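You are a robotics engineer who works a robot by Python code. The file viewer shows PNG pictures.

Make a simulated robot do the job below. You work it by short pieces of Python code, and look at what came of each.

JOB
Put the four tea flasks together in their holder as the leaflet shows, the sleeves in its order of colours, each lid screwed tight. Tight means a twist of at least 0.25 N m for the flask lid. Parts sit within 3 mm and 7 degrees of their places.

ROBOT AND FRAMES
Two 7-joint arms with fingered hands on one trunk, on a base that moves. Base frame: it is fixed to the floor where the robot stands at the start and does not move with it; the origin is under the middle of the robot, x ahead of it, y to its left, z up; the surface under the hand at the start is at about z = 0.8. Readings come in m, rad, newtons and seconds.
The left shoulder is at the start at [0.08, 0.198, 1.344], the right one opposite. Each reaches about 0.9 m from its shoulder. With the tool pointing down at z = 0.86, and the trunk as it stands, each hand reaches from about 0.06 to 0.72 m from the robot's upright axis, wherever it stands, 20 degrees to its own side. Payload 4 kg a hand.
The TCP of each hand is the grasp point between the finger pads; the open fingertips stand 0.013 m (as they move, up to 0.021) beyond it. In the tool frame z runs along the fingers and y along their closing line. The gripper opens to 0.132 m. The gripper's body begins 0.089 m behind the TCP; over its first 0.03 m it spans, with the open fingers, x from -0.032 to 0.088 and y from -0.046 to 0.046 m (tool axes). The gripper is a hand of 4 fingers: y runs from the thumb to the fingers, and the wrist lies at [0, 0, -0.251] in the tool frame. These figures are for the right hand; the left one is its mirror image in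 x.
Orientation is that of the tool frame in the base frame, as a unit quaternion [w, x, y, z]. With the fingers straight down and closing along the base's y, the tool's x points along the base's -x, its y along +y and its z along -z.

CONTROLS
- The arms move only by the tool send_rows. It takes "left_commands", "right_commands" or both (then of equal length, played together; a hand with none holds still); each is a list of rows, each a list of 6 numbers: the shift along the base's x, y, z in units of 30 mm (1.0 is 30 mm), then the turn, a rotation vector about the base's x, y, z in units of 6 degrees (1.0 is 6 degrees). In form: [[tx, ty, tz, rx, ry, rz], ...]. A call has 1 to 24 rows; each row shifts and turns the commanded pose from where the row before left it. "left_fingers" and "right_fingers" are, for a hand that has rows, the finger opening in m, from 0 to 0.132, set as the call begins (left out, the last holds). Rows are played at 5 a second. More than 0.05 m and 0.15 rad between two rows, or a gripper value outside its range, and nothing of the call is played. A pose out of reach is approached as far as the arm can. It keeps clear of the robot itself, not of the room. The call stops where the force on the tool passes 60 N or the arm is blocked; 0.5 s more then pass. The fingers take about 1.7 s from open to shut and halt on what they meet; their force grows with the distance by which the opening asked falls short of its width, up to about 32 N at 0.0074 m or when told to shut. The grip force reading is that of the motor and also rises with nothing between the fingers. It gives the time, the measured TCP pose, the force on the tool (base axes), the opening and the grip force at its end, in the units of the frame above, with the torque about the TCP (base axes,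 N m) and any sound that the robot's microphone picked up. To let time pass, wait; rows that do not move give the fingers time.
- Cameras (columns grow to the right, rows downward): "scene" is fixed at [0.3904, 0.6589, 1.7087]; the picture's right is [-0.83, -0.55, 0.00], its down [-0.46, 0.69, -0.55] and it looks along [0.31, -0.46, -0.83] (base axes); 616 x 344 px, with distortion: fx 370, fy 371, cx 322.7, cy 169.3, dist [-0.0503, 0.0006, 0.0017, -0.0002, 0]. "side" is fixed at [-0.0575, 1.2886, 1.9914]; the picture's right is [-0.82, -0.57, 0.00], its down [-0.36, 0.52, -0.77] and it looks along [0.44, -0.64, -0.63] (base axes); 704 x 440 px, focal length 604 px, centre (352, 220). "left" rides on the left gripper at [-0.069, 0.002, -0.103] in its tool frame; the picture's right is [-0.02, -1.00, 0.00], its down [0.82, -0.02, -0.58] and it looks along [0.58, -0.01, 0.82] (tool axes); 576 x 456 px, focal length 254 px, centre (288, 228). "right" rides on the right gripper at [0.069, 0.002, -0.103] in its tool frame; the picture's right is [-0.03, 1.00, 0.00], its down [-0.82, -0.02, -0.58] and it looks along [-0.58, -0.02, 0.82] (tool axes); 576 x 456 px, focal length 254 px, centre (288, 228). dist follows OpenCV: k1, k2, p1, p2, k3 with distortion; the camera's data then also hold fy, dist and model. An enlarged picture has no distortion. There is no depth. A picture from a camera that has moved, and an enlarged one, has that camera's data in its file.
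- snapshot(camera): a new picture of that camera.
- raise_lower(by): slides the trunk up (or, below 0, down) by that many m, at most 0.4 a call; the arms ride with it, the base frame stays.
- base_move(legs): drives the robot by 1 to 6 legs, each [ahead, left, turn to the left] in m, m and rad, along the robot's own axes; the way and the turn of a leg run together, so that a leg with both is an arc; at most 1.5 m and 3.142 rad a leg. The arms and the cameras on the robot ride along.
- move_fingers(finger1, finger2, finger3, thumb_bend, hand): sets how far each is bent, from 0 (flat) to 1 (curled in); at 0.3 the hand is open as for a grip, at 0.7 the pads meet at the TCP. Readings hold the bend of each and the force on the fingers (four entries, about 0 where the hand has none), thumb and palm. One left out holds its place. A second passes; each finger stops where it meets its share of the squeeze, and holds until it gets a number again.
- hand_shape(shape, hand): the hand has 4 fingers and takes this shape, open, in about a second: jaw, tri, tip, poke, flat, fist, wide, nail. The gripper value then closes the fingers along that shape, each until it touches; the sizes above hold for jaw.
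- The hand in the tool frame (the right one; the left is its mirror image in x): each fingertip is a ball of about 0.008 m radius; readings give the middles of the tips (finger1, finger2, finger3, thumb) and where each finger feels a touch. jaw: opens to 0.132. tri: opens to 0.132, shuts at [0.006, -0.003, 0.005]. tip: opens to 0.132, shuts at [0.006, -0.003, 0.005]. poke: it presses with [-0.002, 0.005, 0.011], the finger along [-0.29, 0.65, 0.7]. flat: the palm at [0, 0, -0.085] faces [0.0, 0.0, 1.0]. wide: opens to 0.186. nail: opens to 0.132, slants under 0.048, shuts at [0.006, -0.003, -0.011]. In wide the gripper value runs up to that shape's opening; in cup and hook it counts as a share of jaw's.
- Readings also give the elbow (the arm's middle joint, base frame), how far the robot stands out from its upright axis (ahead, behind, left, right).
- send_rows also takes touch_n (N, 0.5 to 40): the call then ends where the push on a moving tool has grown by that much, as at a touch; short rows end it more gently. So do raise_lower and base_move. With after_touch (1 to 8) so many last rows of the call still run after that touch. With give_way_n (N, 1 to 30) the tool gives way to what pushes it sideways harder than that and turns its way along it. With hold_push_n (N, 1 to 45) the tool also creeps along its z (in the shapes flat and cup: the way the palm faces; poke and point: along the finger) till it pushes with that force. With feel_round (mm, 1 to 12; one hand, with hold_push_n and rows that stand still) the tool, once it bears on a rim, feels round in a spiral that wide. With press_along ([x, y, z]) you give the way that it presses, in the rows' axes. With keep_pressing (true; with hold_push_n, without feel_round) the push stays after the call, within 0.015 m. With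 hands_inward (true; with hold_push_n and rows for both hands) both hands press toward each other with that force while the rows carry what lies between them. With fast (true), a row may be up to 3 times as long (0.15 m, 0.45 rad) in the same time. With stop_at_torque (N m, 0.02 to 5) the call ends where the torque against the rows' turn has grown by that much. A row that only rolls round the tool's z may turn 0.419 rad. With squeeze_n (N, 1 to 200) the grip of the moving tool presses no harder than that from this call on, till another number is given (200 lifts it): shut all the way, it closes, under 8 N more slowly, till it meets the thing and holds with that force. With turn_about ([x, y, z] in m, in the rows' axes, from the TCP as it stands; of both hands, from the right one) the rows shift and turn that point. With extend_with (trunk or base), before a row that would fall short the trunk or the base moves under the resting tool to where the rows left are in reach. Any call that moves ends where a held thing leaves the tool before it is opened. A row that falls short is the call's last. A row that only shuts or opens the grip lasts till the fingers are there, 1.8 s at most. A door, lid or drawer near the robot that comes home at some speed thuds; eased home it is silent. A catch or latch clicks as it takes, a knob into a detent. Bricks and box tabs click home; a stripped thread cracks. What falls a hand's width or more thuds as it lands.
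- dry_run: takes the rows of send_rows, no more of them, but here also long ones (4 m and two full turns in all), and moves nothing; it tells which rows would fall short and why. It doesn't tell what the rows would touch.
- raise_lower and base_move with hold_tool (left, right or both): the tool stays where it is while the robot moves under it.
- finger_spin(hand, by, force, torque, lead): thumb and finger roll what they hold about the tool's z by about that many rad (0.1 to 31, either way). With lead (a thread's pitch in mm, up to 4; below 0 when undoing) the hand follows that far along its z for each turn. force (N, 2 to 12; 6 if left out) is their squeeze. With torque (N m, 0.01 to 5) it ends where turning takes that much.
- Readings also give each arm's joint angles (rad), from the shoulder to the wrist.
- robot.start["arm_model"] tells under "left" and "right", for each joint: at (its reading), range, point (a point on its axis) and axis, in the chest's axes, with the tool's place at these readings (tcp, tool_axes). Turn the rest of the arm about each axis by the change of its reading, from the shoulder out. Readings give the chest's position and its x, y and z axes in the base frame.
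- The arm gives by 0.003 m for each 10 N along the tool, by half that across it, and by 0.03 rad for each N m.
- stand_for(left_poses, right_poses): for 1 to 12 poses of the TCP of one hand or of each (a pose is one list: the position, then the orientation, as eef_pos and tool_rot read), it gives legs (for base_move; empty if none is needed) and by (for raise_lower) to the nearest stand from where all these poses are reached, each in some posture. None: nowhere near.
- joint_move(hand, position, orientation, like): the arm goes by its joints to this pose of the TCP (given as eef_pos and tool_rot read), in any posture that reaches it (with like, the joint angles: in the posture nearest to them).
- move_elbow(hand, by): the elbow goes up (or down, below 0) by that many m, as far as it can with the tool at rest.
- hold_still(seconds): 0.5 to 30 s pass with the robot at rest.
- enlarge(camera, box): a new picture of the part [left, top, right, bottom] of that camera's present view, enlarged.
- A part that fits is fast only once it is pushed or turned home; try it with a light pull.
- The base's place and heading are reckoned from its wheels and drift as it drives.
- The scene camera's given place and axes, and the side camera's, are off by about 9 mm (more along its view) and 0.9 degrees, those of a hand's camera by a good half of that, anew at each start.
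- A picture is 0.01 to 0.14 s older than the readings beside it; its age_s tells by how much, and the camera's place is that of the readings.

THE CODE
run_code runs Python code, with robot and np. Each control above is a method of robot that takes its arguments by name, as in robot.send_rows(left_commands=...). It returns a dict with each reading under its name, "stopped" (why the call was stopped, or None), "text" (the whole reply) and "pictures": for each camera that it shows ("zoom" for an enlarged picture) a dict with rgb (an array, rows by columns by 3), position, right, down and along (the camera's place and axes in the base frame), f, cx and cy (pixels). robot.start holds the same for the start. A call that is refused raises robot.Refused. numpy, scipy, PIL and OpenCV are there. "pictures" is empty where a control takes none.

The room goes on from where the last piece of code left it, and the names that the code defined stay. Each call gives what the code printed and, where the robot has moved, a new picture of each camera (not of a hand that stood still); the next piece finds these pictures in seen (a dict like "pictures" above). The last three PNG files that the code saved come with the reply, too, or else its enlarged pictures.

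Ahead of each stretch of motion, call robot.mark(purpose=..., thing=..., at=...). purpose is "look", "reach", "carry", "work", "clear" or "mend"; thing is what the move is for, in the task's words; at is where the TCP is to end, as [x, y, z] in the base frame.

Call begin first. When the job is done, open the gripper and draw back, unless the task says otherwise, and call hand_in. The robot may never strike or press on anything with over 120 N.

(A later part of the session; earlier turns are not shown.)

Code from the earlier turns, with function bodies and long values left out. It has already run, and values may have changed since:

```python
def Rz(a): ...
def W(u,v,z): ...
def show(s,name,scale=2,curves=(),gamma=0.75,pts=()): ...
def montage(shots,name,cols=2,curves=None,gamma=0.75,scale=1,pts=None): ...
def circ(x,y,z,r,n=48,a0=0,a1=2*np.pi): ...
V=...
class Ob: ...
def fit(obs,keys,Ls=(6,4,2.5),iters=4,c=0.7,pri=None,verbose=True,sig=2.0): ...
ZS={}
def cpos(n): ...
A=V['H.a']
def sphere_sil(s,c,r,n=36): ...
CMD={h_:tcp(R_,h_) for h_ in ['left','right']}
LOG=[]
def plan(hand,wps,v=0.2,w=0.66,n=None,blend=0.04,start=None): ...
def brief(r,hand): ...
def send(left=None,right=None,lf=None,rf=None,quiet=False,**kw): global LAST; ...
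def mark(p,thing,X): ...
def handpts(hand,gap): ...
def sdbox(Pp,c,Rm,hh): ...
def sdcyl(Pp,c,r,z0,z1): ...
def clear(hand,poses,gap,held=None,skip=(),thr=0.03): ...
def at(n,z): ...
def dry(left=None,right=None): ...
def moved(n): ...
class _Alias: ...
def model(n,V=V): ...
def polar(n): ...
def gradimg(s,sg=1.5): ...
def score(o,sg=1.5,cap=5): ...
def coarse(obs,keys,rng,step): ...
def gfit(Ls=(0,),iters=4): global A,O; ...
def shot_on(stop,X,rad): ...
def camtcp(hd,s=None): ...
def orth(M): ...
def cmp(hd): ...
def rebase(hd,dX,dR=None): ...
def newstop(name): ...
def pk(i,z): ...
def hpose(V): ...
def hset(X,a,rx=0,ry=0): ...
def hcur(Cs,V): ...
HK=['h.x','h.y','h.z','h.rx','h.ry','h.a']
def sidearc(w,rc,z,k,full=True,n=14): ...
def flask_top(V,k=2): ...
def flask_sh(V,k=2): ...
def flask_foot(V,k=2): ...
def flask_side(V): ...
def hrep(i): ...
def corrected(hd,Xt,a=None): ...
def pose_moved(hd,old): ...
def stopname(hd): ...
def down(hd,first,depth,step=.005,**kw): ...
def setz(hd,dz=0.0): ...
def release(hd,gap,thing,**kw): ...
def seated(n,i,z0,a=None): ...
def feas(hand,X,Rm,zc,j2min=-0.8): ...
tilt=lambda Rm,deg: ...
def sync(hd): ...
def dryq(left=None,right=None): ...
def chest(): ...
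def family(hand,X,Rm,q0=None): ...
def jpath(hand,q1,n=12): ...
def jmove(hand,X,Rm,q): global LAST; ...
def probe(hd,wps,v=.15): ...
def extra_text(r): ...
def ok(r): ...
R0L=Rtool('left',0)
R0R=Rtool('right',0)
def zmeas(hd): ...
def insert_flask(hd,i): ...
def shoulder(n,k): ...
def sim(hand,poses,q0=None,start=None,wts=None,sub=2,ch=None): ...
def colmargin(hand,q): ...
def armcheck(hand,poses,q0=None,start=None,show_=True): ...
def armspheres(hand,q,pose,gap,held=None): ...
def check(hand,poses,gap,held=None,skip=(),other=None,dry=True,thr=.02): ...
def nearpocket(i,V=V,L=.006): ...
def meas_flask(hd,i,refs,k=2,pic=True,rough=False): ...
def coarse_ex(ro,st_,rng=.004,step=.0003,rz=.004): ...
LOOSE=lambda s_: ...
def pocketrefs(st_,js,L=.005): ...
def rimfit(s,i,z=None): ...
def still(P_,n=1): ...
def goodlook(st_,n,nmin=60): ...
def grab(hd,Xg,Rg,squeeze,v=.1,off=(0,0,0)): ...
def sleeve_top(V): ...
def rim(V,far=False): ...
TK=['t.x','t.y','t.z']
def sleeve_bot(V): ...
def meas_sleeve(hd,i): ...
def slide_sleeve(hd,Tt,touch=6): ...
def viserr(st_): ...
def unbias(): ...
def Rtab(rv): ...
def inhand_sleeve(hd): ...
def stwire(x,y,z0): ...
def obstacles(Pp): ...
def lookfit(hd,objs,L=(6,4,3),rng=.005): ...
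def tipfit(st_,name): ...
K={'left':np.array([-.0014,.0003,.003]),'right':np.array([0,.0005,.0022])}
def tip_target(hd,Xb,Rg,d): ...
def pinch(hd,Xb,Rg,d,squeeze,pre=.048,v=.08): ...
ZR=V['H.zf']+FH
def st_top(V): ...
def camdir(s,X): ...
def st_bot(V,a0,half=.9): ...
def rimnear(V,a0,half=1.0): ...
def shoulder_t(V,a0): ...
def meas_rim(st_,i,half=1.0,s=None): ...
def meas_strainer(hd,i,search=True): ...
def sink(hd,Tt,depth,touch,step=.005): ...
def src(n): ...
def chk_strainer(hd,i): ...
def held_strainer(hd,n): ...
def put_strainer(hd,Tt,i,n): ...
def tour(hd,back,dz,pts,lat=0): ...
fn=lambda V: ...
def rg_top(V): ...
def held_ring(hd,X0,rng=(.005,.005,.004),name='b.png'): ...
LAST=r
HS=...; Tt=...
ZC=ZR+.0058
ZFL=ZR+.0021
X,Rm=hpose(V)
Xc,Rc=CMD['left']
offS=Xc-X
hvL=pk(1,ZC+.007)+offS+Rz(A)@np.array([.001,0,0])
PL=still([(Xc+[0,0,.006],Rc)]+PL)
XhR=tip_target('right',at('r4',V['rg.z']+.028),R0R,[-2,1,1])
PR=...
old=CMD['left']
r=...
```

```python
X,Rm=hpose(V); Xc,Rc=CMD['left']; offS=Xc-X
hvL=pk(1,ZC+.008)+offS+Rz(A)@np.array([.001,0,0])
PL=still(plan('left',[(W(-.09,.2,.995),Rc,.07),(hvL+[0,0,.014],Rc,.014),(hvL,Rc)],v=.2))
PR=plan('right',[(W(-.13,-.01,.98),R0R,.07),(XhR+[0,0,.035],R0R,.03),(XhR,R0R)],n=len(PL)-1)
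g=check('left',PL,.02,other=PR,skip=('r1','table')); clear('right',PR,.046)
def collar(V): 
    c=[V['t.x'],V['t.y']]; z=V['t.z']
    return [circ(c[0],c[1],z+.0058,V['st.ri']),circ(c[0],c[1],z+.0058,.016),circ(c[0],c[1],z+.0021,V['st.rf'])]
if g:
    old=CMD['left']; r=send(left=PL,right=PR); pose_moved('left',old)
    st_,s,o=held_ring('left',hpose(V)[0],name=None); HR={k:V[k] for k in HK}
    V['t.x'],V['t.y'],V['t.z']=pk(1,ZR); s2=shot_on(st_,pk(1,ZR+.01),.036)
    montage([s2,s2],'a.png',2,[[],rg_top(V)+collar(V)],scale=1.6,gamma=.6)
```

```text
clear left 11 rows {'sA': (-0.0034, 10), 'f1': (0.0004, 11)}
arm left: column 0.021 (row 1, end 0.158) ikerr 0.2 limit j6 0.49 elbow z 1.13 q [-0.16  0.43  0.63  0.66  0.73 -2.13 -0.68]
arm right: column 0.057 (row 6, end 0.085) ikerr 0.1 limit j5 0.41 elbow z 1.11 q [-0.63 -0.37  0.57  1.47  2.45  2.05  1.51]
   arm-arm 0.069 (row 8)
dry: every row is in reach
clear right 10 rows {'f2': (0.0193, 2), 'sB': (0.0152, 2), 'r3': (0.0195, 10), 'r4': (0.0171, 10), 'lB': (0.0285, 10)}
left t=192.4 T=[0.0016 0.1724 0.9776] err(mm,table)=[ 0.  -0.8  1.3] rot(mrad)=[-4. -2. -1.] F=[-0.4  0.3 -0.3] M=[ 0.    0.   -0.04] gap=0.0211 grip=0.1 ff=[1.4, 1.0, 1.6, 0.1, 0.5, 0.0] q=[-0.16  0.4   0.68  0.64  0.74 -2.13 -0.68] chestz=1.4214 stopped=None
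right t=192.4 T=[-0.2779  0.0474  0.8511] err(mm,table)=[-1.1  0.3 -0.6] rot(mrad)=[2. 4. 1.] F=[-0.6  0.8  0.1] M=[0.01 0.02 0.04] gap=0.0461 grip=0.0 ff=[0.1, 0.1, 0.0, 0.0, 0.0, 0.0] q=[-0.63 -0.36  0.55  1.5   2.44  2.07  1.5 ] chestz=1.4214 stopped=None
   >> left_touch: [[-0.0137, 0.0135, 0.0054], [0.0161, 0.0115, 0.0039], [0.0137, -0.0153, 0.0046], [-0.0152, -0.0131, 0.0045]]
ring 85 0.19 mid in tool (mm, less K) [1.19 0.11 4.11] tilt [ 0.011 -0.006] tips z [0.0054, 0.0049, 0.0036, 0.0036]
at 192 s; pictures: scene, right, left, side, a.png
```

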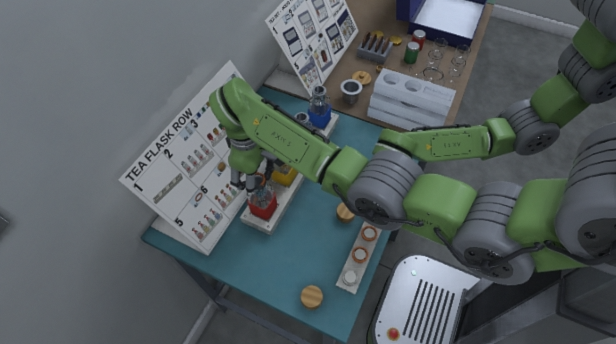

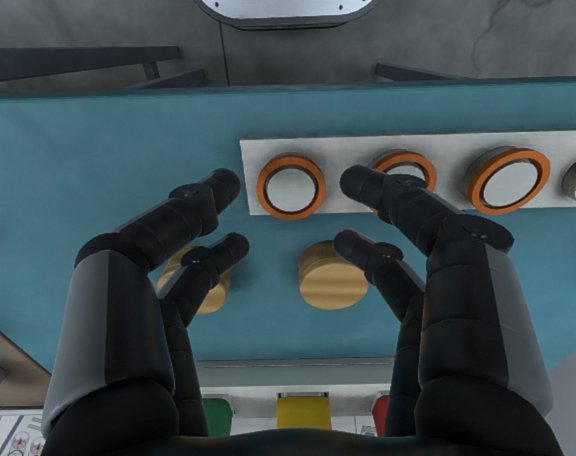

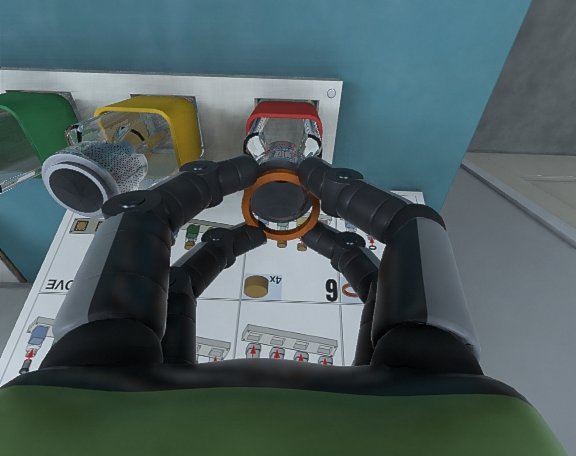

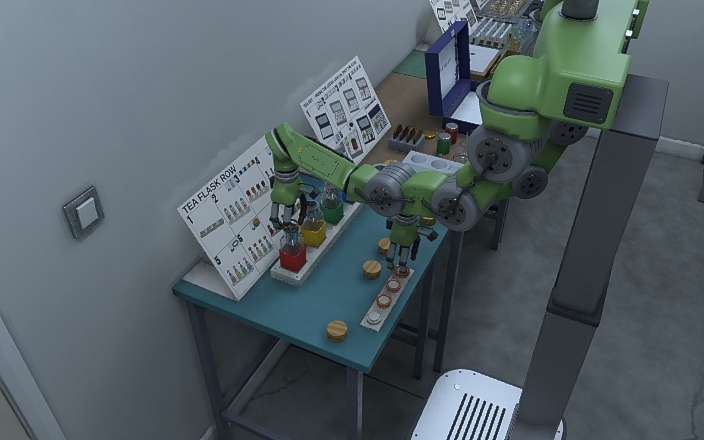

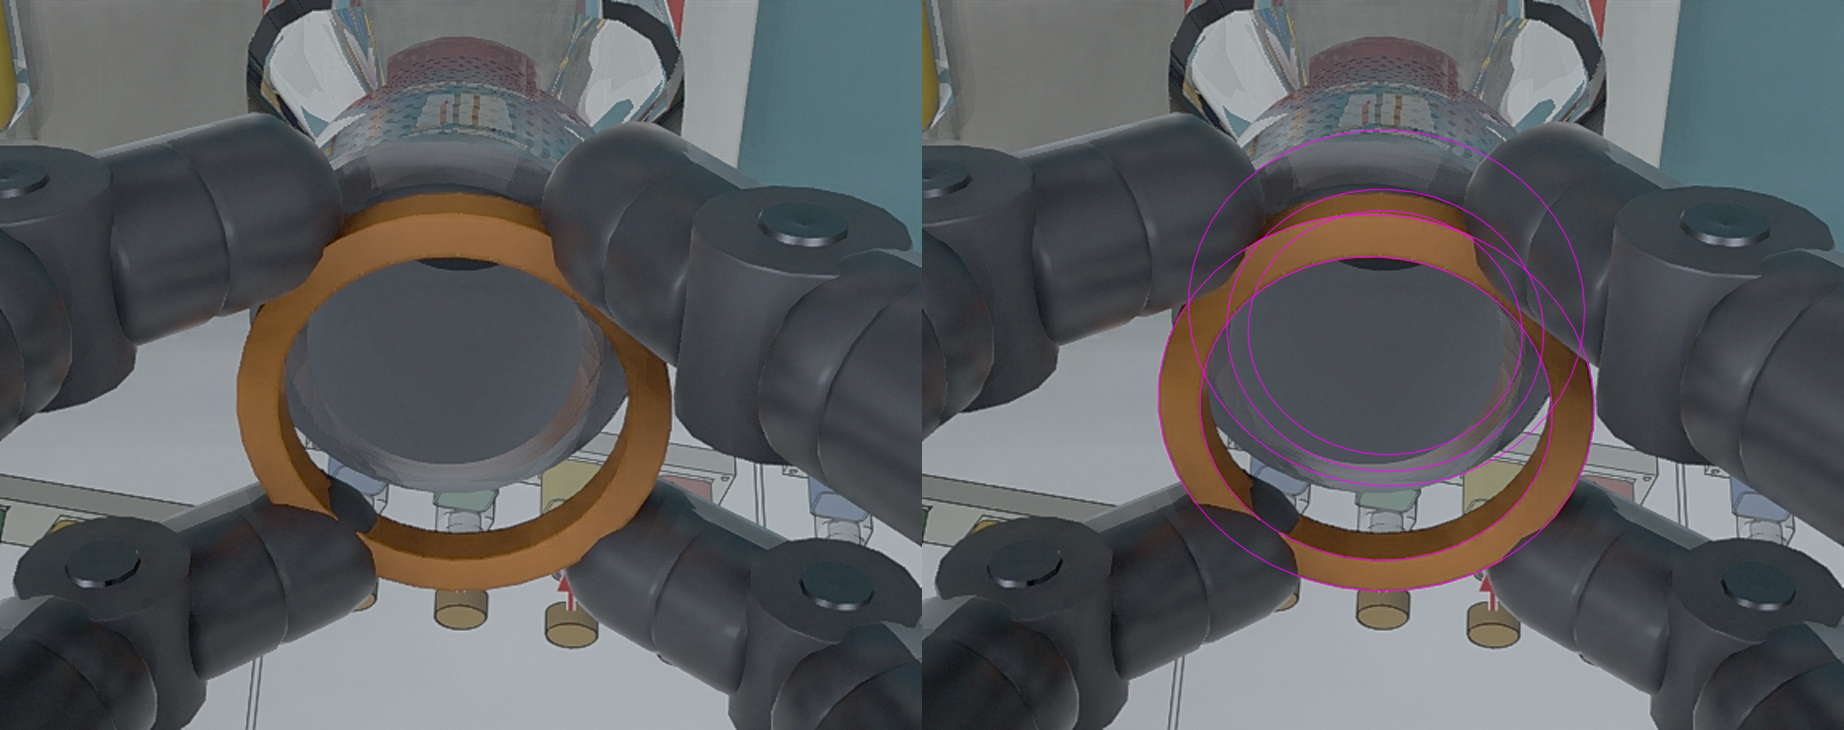

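```python
import cv2
def vis_mask(s,hd,st_):
    """pixels hidden by the held ring or the fingers"""
    Hh,Ww=s.rgb.shape[:2]; m=np.zeros((Hh,Ww),np.uint8); X,Rm=hpose(V)
    for z in np.linspace(0,V['rg.h'],5):
        oc=s.proj(circ(0,0,z,V['rg.ro']+.0005)@Rm.T+X); ic=s.proj(circ(0,0,z,V['rg.ri']-.0005)@Rm.T+X)
        t=np.zeros_like(m); cv2.fillPoly(t,[np.round(oc).astype(np.int32)],1); cv2.fillPoly(t,[np.round(ic).astype(np.int32)],0); m|=t
    Xc,Rc=camtcp(hd,ZS[st_,'full'])
    for tp in LAST[hd+'_fingertips']:
        for k in np.linspace(0,.04,12):
            c=Xc+Rc@(np.array(tp)+K[hd]+k*np.array([0,np.sign(tp[1])*.75,-.66])); cv2.fillPoly(m,[np.round(s.proj(sphere_sil(s,c,.0098+k*.08,24))).astype(np.int32)],1)
    return m
def visible_arcs(s,m,fn):
    out=[]
    for j,C in enumerate(fn(V)):
        uv=np.round(s.proj(C)).astype(int); ins=(uv[:,0]>=0)&(uv[:,0]<m.shape[1])&(uv[:,1]>=0)&(uv[:,1]<m.shape[0]); okk=ins.copy(); okk[ins]=m[uv[ins,1],uv[ins,0]]==0
        idx=np.where(okk)[0]
        for run in np.split(idx,np.where(np.diff(idx)>1)[0]+1):
            if len(run)>=4: out.append((j,run))
    return lambda V:[fn(V)[j][run] for j,run in out]
def collar2(V):
    c=[V['t.x'],V['t.y']]; z=V['t.z']
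    return [circ(c[0],c[1],z+.0058,V['st.ri'],120),circ(c[0],c[1],z+.0051-V['st.z']+V['st.zf']+.0007,V['st.rf'],120)]
def meas_collar(hd,st_,i,name='a.png',init=True):
    if init: V['t.x'],V['t.y'],V['t.z']=pk(i,ZR)
    s2=shot_on(st_,pk(i,ZR+.008),.032); m=vis_mask(s2,hd,st_)
    o=Ob(s2,visible_arcs(s2,m,collar2))
    if init: coarse([o],TK,[.004,.004,.002],[.0004,.0004,.001])
    for it in range(2):
        o=Ob(s2,visible_arcs(s2,m,collar2)); sd=fit([o],TK,Ls=(5,3) if it==0 else (3,),verbose=False,pri={'t.z':(ZR,.0015)})
    Tt=np.array([V[k] for k in TK]); X,Rm=hpose(V)
    print('collar',len(o.res()),np.median(np.abs(o.res())).round(2),'vs nominal',np.round(Rz(-A)@(Tt-pk(i,ZR))*1000,1),'sd',np.round([1000*sd[k] for k in TK],2),'| ring bottom vs flange top',np.round(Rz(-A)@(X-Tt-[0,0,.0021])*1000,2),'tilt',np.round([V['h.rx'],V['h.ry']],3))
    if name: show(s2,name,2,o.fn(V)+rg_top(V),gamma=.55)
    return Tt
Tt=meas_collar('left',st_,1)
```

```text
collar 100 0.25 vs nominal [ 1.2 -1.9  0.1] sd [0.18 0.06 0.29] | ring bottom vs flange top [-0.11  1.57 12.61] tilt [ 0.011 -0.006]
at 192 s; pictures: a.png
```

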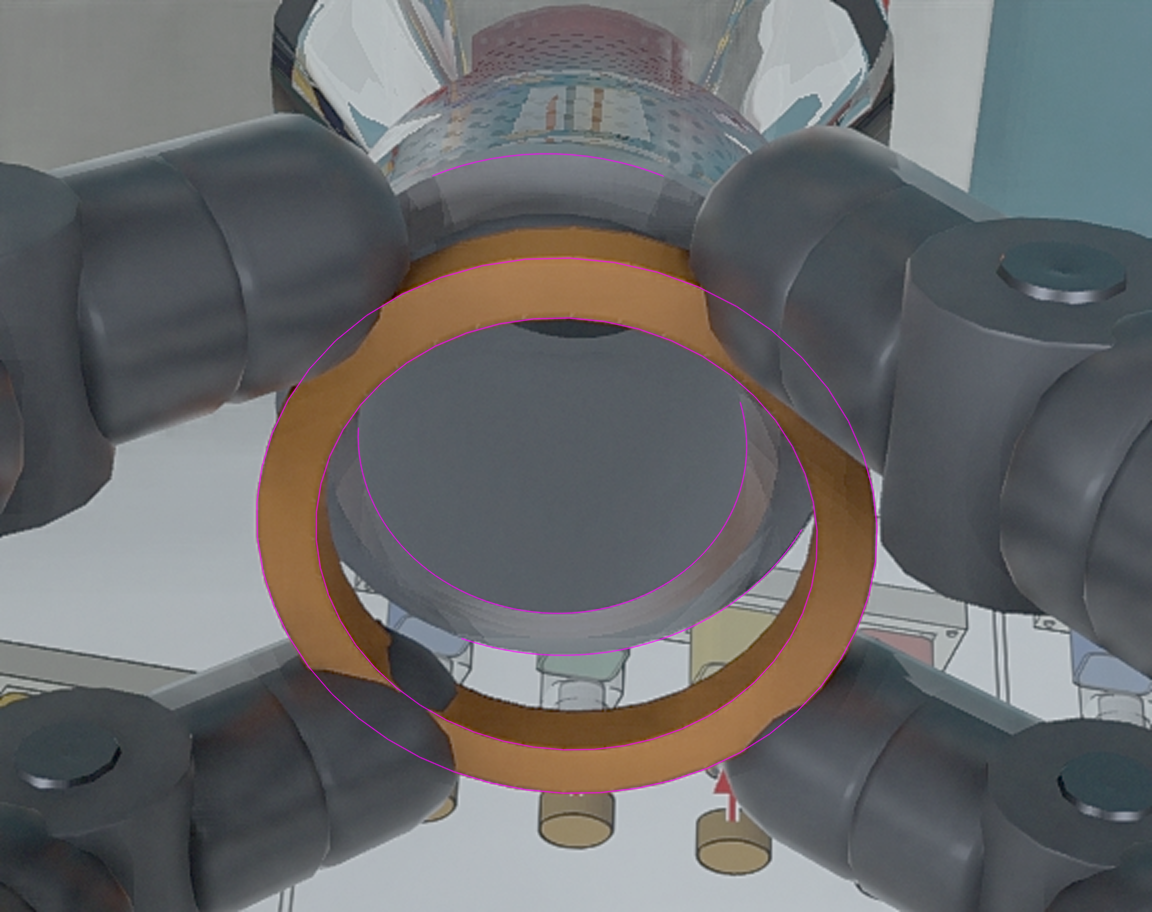

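```python
def ring_step(hd,Tt,h,tilt=False):
    X,Rm=hpose(V); Xt=Tt+[0,0,.0021+h]
    tg=corrected(hd,Xt,a=V['h.a']) if tilt else (CMD[hd][0]+Xt-X,CMD[hd][1])
    return tg
hd='left'; tg=ring_step(hd,Tt,.0058); old=CMD[hd]; mark('carry','gasket ring',tg[0]-[0,0,.005])
r=send(left=still([(np.r_[tg[0][:2],(tg[0][2]+old[0][2])/2],tg[1]),tg])); pose_moved(hd,old)
st_,s,o=held_ring(hd,hpose(V)[0],rng=(.003,.003,.003),name=None); Tt=meas_collar(hd,st_,1)
```

```text
left t=193.6 T=[0.0013 0.1693 0.9724] err(mm,table)=[-0.4 -2.4  2.9] rot(mrad)=[-4. -4.  1.] F=[0.6 0.3 2.1] M=[-0.09  0.   -0.01] gap=0.0192 grip=0.0 ff=[1.7, 3.7, 1.8, 0.1, 0.9, 0.0] q=[-0.16  0.41  0.66  0.64  0.72 -2.11 -0.69] chestz=1.4215 stopped=None
   >> left_touch: [[-0.0145, 0.0136, 0.0052], [0.0148, 0.0132, 0.0098], [0.0142, -0.0145, 0.0049], [-0.0161, -0.0123, 0.0041]]
ring 84 0.15 mid in tool (mm, less K) [0.85 0.05 4.31] tilt [-0.013 -0.015] tips z [0.0054, 0.0049, 0.0055, 0.0046]
collar 102 0.32 vs nominal [ 0.4 -2.6 -0.3] sd [0.19 0.06 0.29] | ring bottom vs flange top [ 0.18 -0.21  6.29] tilt [-0.013 -0.015]
at 194 s; pictures: scene, left, side, a.png
```

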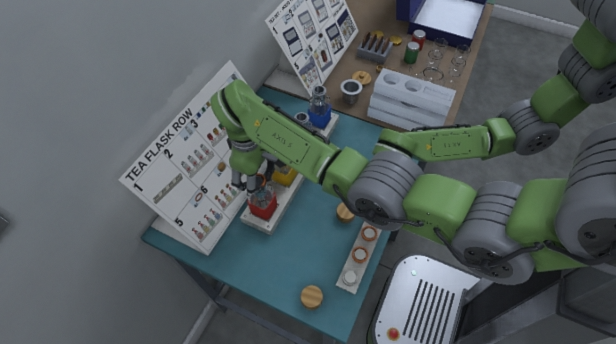

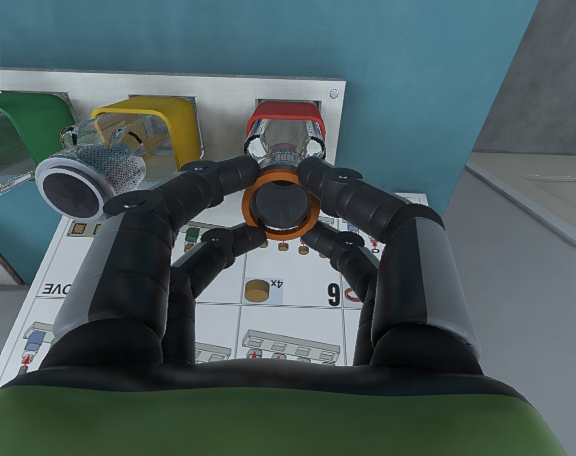

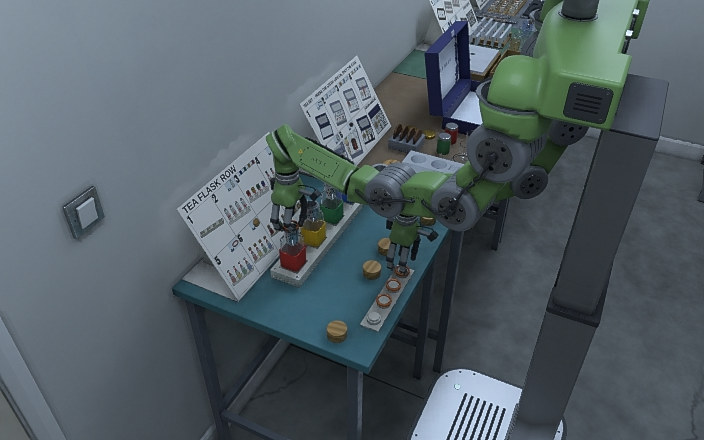

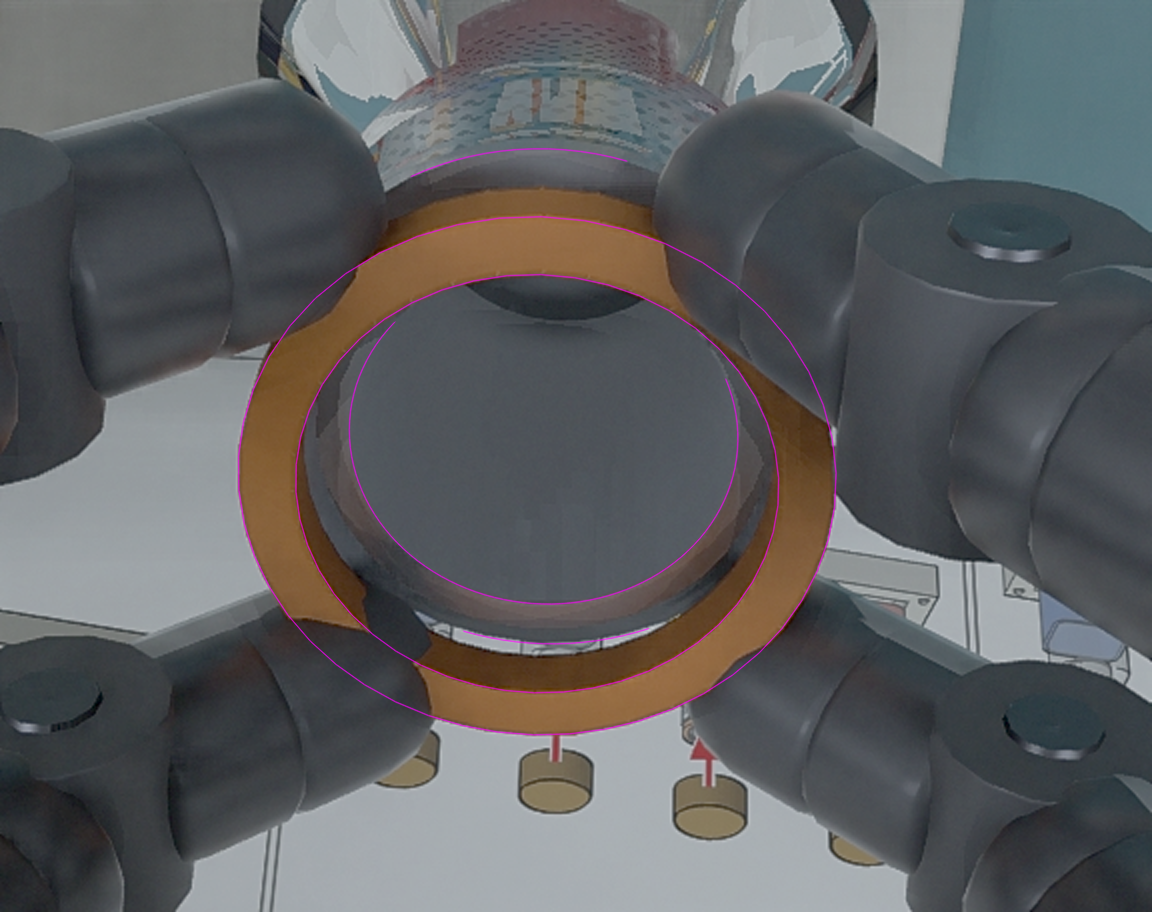

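```python
print(LAST['text'][:1100])
for c,r_,p in LOG[-12:]: print(r_['t'],r_['left_bend'],r_['left_finger_gap'],r_['left_finger forces'],[t[1] for t in r_['left_fingertips']],'|',r_['right_bend'],r_['right_finger_gap'])
```

```text
t: 193.6
left_eef_pos: [0.774, 0.3514, 0.9724]
left_tool_rot: [0.002, 0.997, 0.076, 0.002]
left_contact_force: [0.5, 0.4, 2.1]
left_wrist_torque: [-0.09, -0.01, -0.01]
left_finger_gap: 0.0192
left_grip_force: 0.0
left_shape: jaw
left_bend: [0.64, 0.66, 0.63, 0.65]
left_finger forces: [1.7, 3.7, 1.8, 0.1, 0.9, 0.0]
left_fingertips: [[-0.0176, 0.0179, 0.0054], [0.0185, 0.0152, 0.0049], [0.0183, -0.0199, 0.0055], [-0.0184, -0.015, 0.0046]]
left_touch: [[-0.0145, 0.0136, 0.0052], [0.0148, 0.0132, 0.0098], [0.0142, -0.0145, 0.0049], [-0.0161, -0.0123, 0.0041]]
left_joint angles: [-0.162, 0.407, 0.665, 0.639, 0.724, -2.107, -0.689]
left_elbow: [0.4631, 0.355, 1.2158]
right_eef_pos: [0.5162, 0.189, 0.8512]
right_tool_rot: [-0.002, -0.076, 0.997, 0.001]
right_contact_force: [-0.3, -0.6, -0.2]
right_wrist_torque: [0.0, -0.02, -0.01]
right_finger_gap: 0.0461
right_grip_force: 0.1
right_shape: jaw
right_bend: [0.56, 0.56, 0.56, 0.56]
right_finger forces: [0.0, 0.0, 0.0, 0.0, 0.1, 0.1]
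right_fingertips: [[0.0179, 0.0311, 0.0049], [-0.0177, 0.0315, 0.0048], [-0.0176, -0.0309, 0.0043], [0.0194, -0
168.4 [0.56, 0.56, 0.56, 0.56] 0.046 [0.0, 0.0, 0.0, 0.1, 0.0, 0.1] [0.0308, 0.0306, -0.0311, -0.0312] | [0.68, 0.69, 0.71, 0.68] 0.009
169.8 [0.56, 0.56, 0.56, 0.56] 0.046 [0.1, 0.0, 0.0, 0.1, 0.1, 0.1] [0.0308, 0.0306, -0.0311, -0.0312] | [0.53, 0.54, 0.54, 0.54] 0.0545
175.2 [0.56, 0.56, 0.56, 0.56] 0.046 [0.0, 0.0, 0.1, 0.0, 0.1, 0.1] [0.0308, 0.0306, -0.0311, -0.0312] | [0.54, 0.54, 0.54, 0.54] 0.0538
177.1 [0.56, 0.56, 0.56, 0.56] 0.046 [0.0, 0.0, 0.0, 0.0, 0.1, 0.0] [0.0308, 0.0306, -0.0311, -0.0312] | [0.54, 0.54, 0.54, 0.54] 0.0538
178.2 [0.56, 0.56, 0.56, 0.56] 0.046 [0.0, 0.1, 0.1, 0.0, 0.0, 0.1] [0.0308, 0.0306, -0.0311, -0.0312] | [0.54, 0.54, 0.54, 0.54] 0.0538
178.8 [0.6, 0.59, 0.59, 0.6] 0.0336 [0.1, 0.0, 0.0, 0.0, 0.0, 0.1] [0.0249, 0.0258, -0.0249, -0.0239] | [0.57, 0.57, 0.57, 0.58] 0.0412
183.2 [0.64, 0.66, 0.63, 0.65] 0.0195 [2.0, 0.3, 2.1, 0.0, 0.6, 0.2] [0.0181, 0.0157, -0.0194, -0.0147] | [0.68, 0.67, 0.7, 0.67] 0.0092
185.8 [0.64, 0.66, 0.63, 0.65] 0.0182 [1.6, 0.9, 2.2, 0.0, 1.0, 0.0] [0.0186, 0.0152, -0.0192, -0.0147] | [0.68, 0.68, 0.7, 0.68] 0.0083
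188.0 [0.64, 0.66, 0.63, 0.65] 0.0193 [1.8, 0.8, 2.1, 0.1, 0.4, 0.0] [0.0179, 0.0152, -0.019, -0.0148] | [0.54, 0.54, 0.53, 0.54] 0.0542
189.7 [0.64, 0.66, 0.63, 0.65] 0.0203 [1.7, 0.9, 1.9, 0.1, 0.7, 0.1] [0.0179, 0.0152, -0.019, -0.0148] | [0.56, 0.56, 0.56, 0.56] 0.0461
192.4 [0.64, 0.66, 0.64, 0.65] 0.0211 [1.4, 1.0, 1.6, 0.1, 0.5, 0.0] [0.0179, 0.0152, -0.0189, -0.0148] | [0.56, 0.56, 0.56, 0.56] 0.0461
193.6 [0.64, 0.66, 0.63, 0.65] 0.0192 [1.7, 3.7, 1.8, 0.1, 0.9, 0.0] [0.0179, 0.0152, -0.0199, -0.015] | [0.56, 0.56, 0.56, 0.56] 0.0461
at 194 s; pictures: none, as the robot has not moved
```

```python
r=robot.move_fingers(finger1=.632,finger2=.632,finger3=.632,thumb_bend=.632,hand='left'); LAST=r; brief(r,'left'); extra_text(r); print(r['left_bend'],r['left_fingertips'])
st_,s,o=held_ring(hd,hpose(V)[0],rng=(.002,.002,.005),name=None); Tt=meas_collar(hd,st_,1)
```

```text
left t=194.9 T=[0.001  0.1693 0.971 ] err(mm,table)=[-0.7 -2.3  1.5] rot(mrad)=[-4.  0.  1.] F=[-0.1 -0.1  0.1] M=[0.01 0.01 0.  ] gap=0.0233 grip=0.3 ff=[0.3, 0.0, 0.3, 0.0, 0.0, 0.1] q=[-0.16  0.41  0.66  0.64  0.72 -2.11 -0.69] chestz=1.4214 stopped=None
[0.63, 0.63, 0.62, 0.63] [[-0.0183, 0.0196, 0.0047], [0.0177, 0.0207, 0.0029], [0.0186, -0.0199, 0.0057], [-0.0189, -0.0191, 0.0045]]
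ring 93 0.14 mid in tool (mm, less K) [0.63 0.14 5.28] tilt [-0.04  -0.022] tips z [0.0047, 0.0029, 0.0057, 0.0045]
collar 133 0.17 vs nominal [ 1.1 -4.2  0.1] sd [0.15 0.05 0.25] | ring bottom vs flange top [-0.7   1.1   4.56] tilt [-0.04  -0.022]
at 195 s; pictures: scene, left, side, a.png
```

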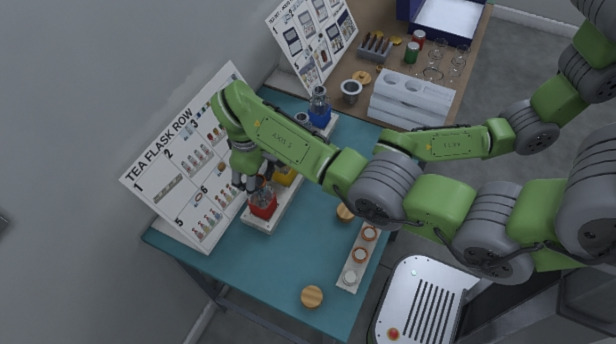

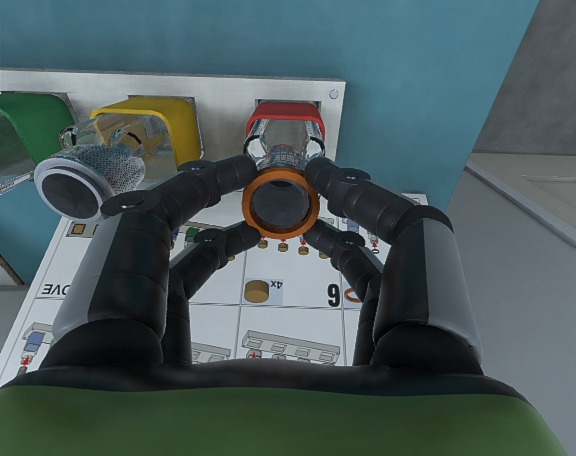

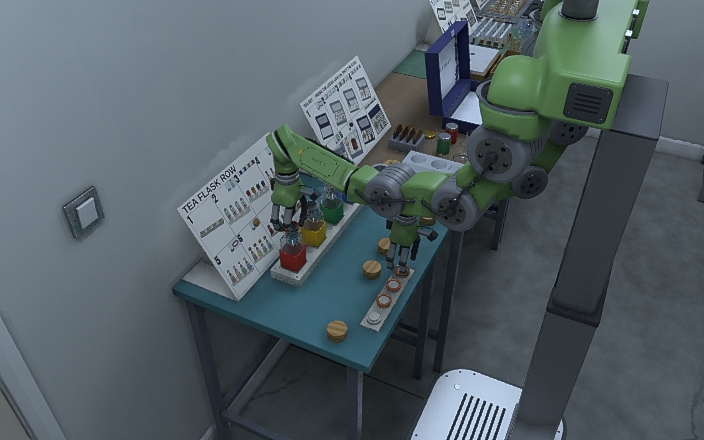

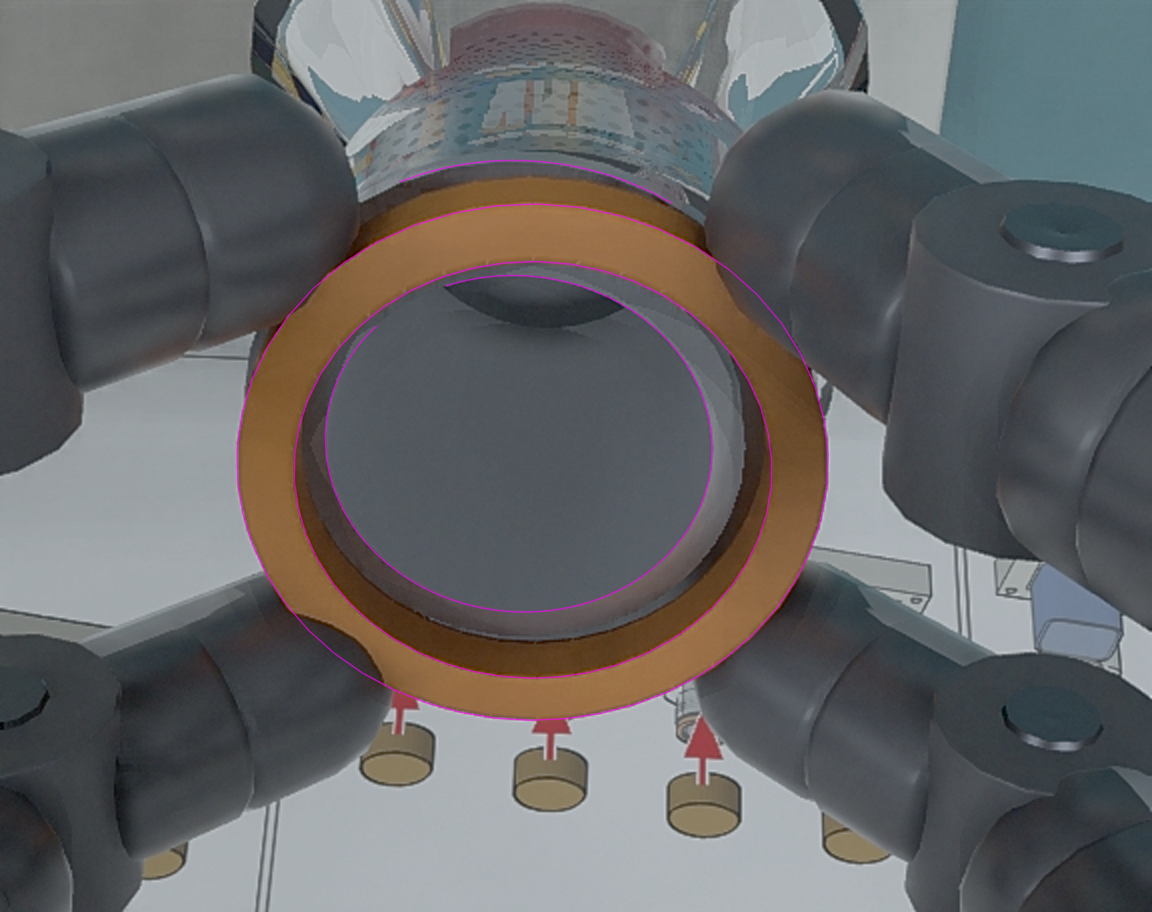

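```python
old=CMD[hd]; t1=ring_step(hd,Tt,.0045); t2=ring_step(hd,Tt,.0015)
r=send(left=[t1,t1,t2,t2]); pose_moved(hd,old)
st_,s,o=held_ring(hd,hpose(V)[0],rng=(.002,.002,.004),name=None); Tt=meas_collar(hd,st_,1)
```

```text
left t=196.0 T=[0.0026 0.1699 0.9689] err(mm,table)=[ 0.2 -0.7  2.5] rot(mrad)=[-4.  0.  1.] F=[0.1 0.2 0. ] M=[0.   0.   0.03] gap=0.0232 grip=0.5 ff=[0.2, 0.2, 0.3, 0.0, 0.1, 0.0] q=[-0.16  0.42  0.65  0.63  0.71 -2.09 -0.7 ] chestz=1.4214 stopped=None
ring 96 0.15 mid in tool (mm, less K) [ 0.62 -0.19  5.1 ] tilt [-0.027 -0.032] tips z [0.0047, 0.0029, 0.0046, 0.0045]
collar 121 0.07 vs nominal [ 1.5 -2.2  0.5] sd [0.14 0.04 0.23] | ring bottom vs flange top [0.03 0.16 0.69] tilt [-0.027 -0.032]
at 196 s; pictures: scene, left, side, a.png
```

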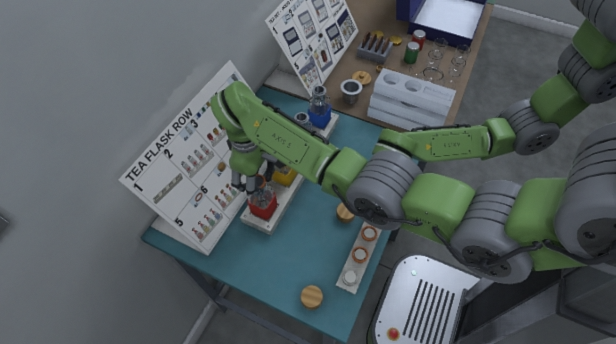

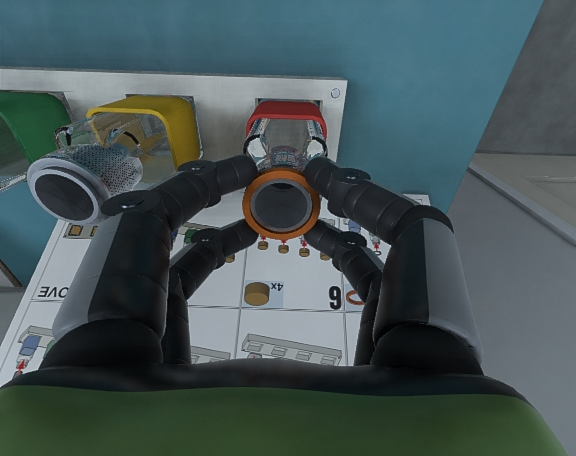

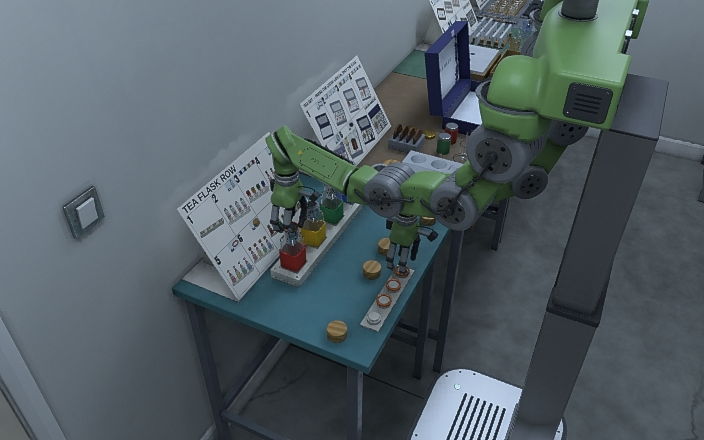

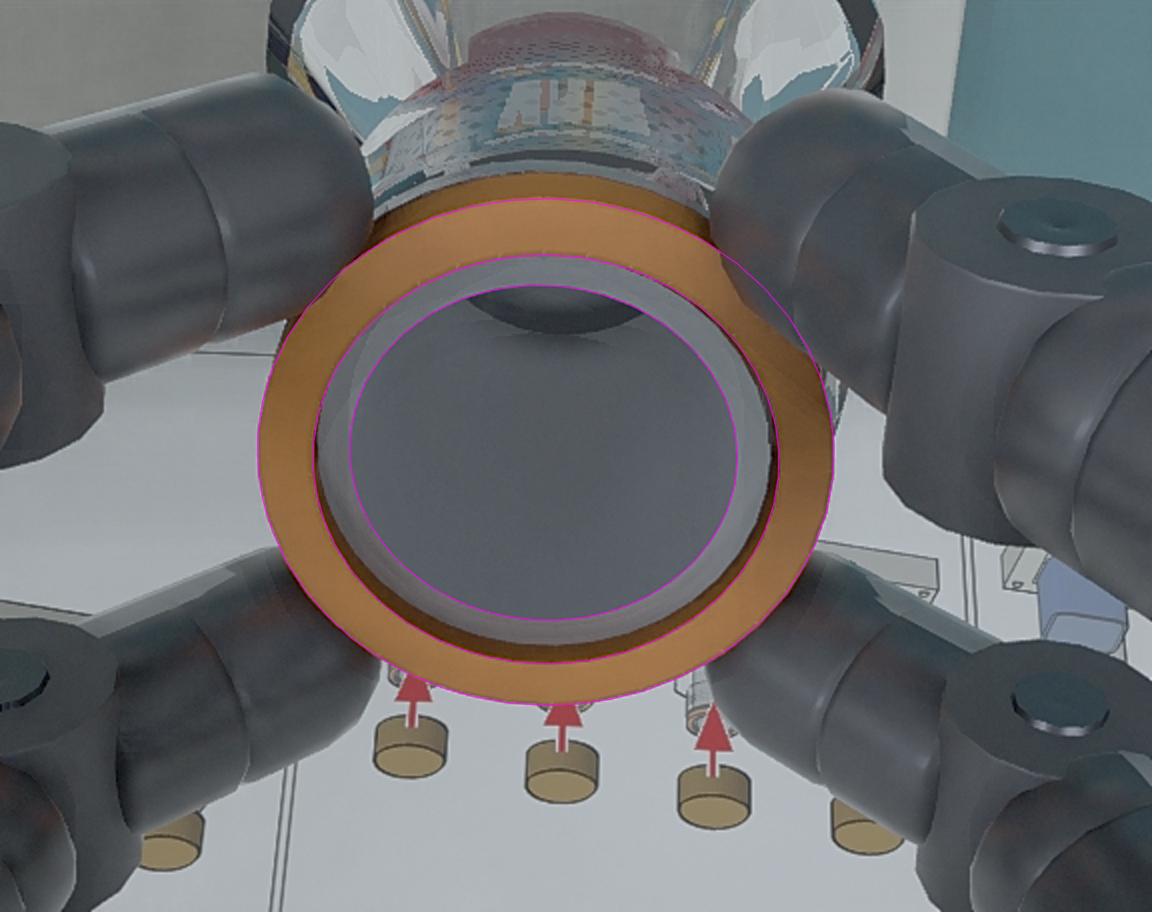

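```python
sR_=lookfit('right',['r4']); dR=viserr(sR_)
ZRG=V['rg.z']-.0021
XgR=tip_target('right',at('r4',ZRG),R0R,dR); PR=still(plan('right',[(XgR,R0R)],v=.08)); clear('right',PR,.046,thr=.012)
mark('reach','gasket ring',XgR); r=send(right=PR,left=[CMD['left']],lf=.046)
def ring_seated(hd,i,n,name='a.png'):
    st_,s,o=held_ring(hd,pk(i,ZFL),rng=(.005,.005,.003),name=None); Tt=meas_collar(hd,st_,i,name); seated(n,i,ZFL); return Tt
ring_seated('left',1,'r1')
sR_=lookfit('right',['r4']); dR=viserr(sR_); remR=tip_target('right',at('r4',ZRG),R0R,dR)-CMD['right'][0]; print('right remaining',np.round(Rz(-A)@remR*1000,1))
```

```text
r72 {'r4': (147, 0.11)} extra(table) [-0.2  0.9  1.2] [ 0. -0.  0.]
   seen err [-2.2  0.5  2.1]
clear right 5 rows {'r3': (0.0034, 5), 'r4': (0.0053, 3), 'table': (0.0031, 4)}
left t=197.2 T=[0.0027 0.1698 0.969 ] err(mm,table)=[ 0.3 -0.7  2.6] rot(mrad)=[-4. -2.  1.] F=[-0.   0.4  0.7] M=[-0.02 -0.01 -0.02] gap=0.0445 grip=0.0 ff=[0.0, 0.0, 0.1, 0.0, 0.0, 0.1] q=[-0.16  0.42  0.65  0.63  0.71 -2.09 -0.7 ] chestz=1.4214 stopped=None
right t=197.2 T=[-0.2764  0.0467  0.8222] err(mm,table)=[ 0.2 -0.9  1.8] rot(mrad)=[2. 4. 1.] F=[-0.3  0.1  0.4] M=[ 0.03 -0.01 -0.01] gap=0.0461 grip=0.1 ff=[0.0, 0.0, 0.1, 0.0, 0.0, 0.0] q=[-0.63 -0.32  0.48  1.44  2.51  1.95  1.57] chestz=1.4214 stopped=None
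ring 98 0.21 mid in tool (mm, less K) [0.57 0.09 6.28] tilt [ 0.002 -0.   ] tips z [0.006, 0.0044, 0.0046, 0.0061]
collar 88 0.08 vs nominal [ 1.5 -2.2  0.4] sd [0.16 0.04 0.31] | ring bottom vs flange top [-0.05 -0.05 -0.33] tilt [ 0.002 -0.   ]
r74 {'r4': (147, 0.11)} extra(table) [-0.9  1.6  2.2] [ 0. -0.  0.]
   seen err [-2.  -0.1  3.1]
right remaining [-0.2  0.7 -0.9]
at 197 s; pictures: scene, right, left, side, a.png
```

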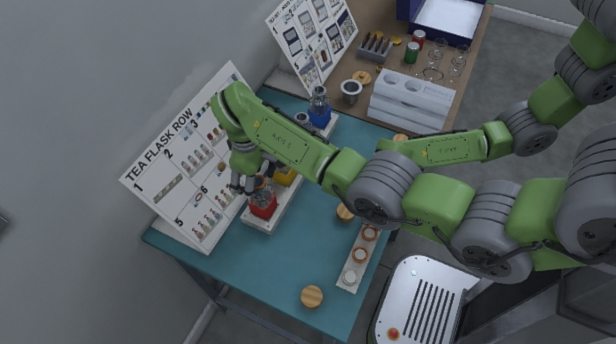

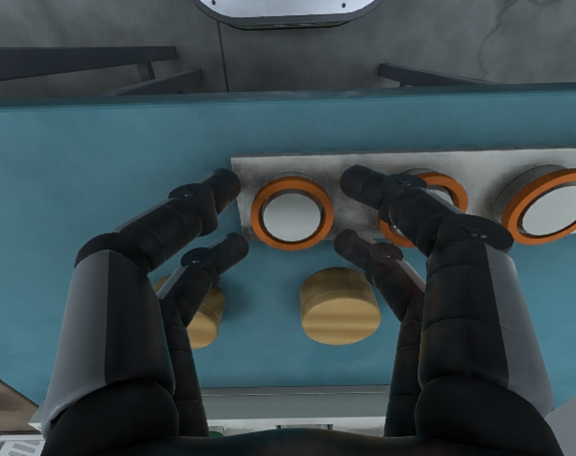

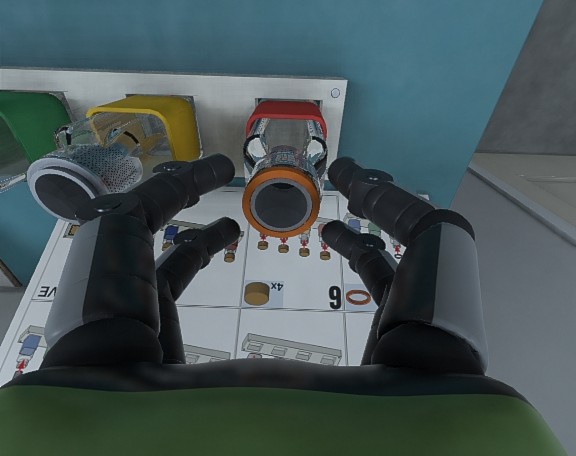

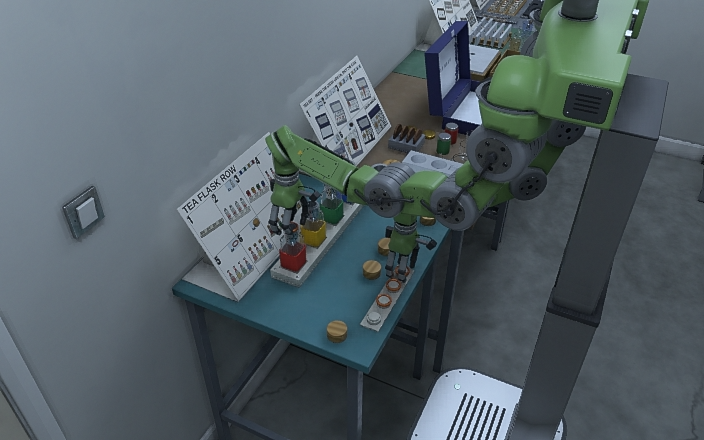

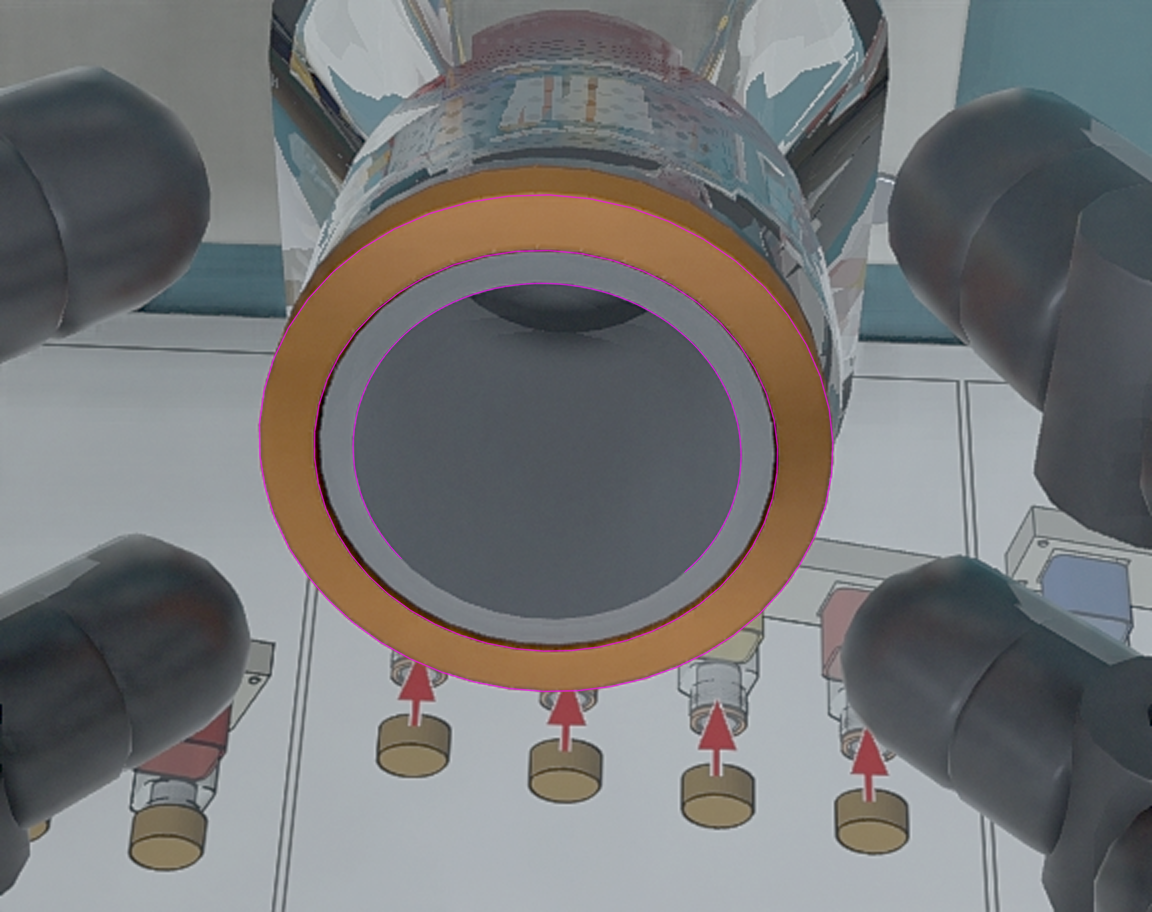

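```python
tR=(CMD['right'][0]+remR*[.7,.7,1],R0R)
PL=plan('left',[(CMD['left'][0]+[0,0,.03],R0L,.02),(W(-.09,.2,.99),R0L)],n=6)
check('left',PL,.046,other=[tR]*6,dry=False)
r=send(left=PL,right=[tR]*6,rf=.0205); print(r['right_bend'],r['right_fingertips'])
st_,s,o=held_ring('right',at('r4',V['rg.z']-V['rg.h']))
```

```text
clear left 6 rows {'f1': (0.0042, 1), 'sA': (0.0052, 1), 'r1': (0.0052, 1)}
arm left: column 0.075 (row 6, end 0.075) ikerr 0.1 limit j6 0.49 elbow z 1.19 q [-0.13 -0.09  1.05  0.9   0.89 -2.37 -0.56]
arm right: column 0.079 (row 1, end 0.079) ikerr 0.0 limit j5 0.35 elbow z 1.10 q [-0.63 -0.31  0.47  1.43  2.51  1.94  1.58]
   arm-arm 0.098 (row 4)
left t=198.8 T=[-0.0895  0.1999  0.99  ] err(mm,table)=[ 0.5 -0.1  0. ] rot(mrad)=[-6. -4.  1.] F=[ 0.3  0.2 -0.1] M=[ 0.01 -0.02 -0.02] gap=0.0445 grip=0.1 ff=[0.0, 0.0, 0.0, 0.0, 0.1, 0.0] q=[-0.13 -0.1   1.05  0.92  0.91 -2.39 -0.54] chestz=1.4197 stopped=None
right t=198.8 T=[-0.2779  0.0474  0.821 ] err(mm,table)=[-1.1 -0.6  1.5] rot(mrad)=[2. 4. 1.] F=[ 0.3  0.7 -0.2] M=[-0.01  0.    0.02] gap=0.023 grip=4.6 ff=[2.9, 2.8, 2.6, 0.1, 3.0, 0.0] q=[-0.63 -0.32  0.48  1.45  2.51  1.95  1.57] chestz=1.4197 stopped=None
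   >> right_touch: [[0.0141, 0.0143, 0.004], [-0.0134, 0.0127, 0.0029], [-0.0147, -0.0146, 0.0041], [0.0137, -0.0137, 0.0051]]
[0.64, 0.65, 0.64, 0.63] [[0.0184, 0.0179, 0.0054], [-0.0177, 0.0176, 0.006], [-0.018, -0.0186, 0.0049], [0.0189, -0.0192, 0.0049]]
ring 97 0.19 mid in tool (mm, less K) [-1.33 -0.4   4.03] tilt [ 0.042 -0.02 ] tips z [0.0054, 0.006, 0.0049, 0.0049]
at 199 s; pictures: scene, right, left, side, b.png
```

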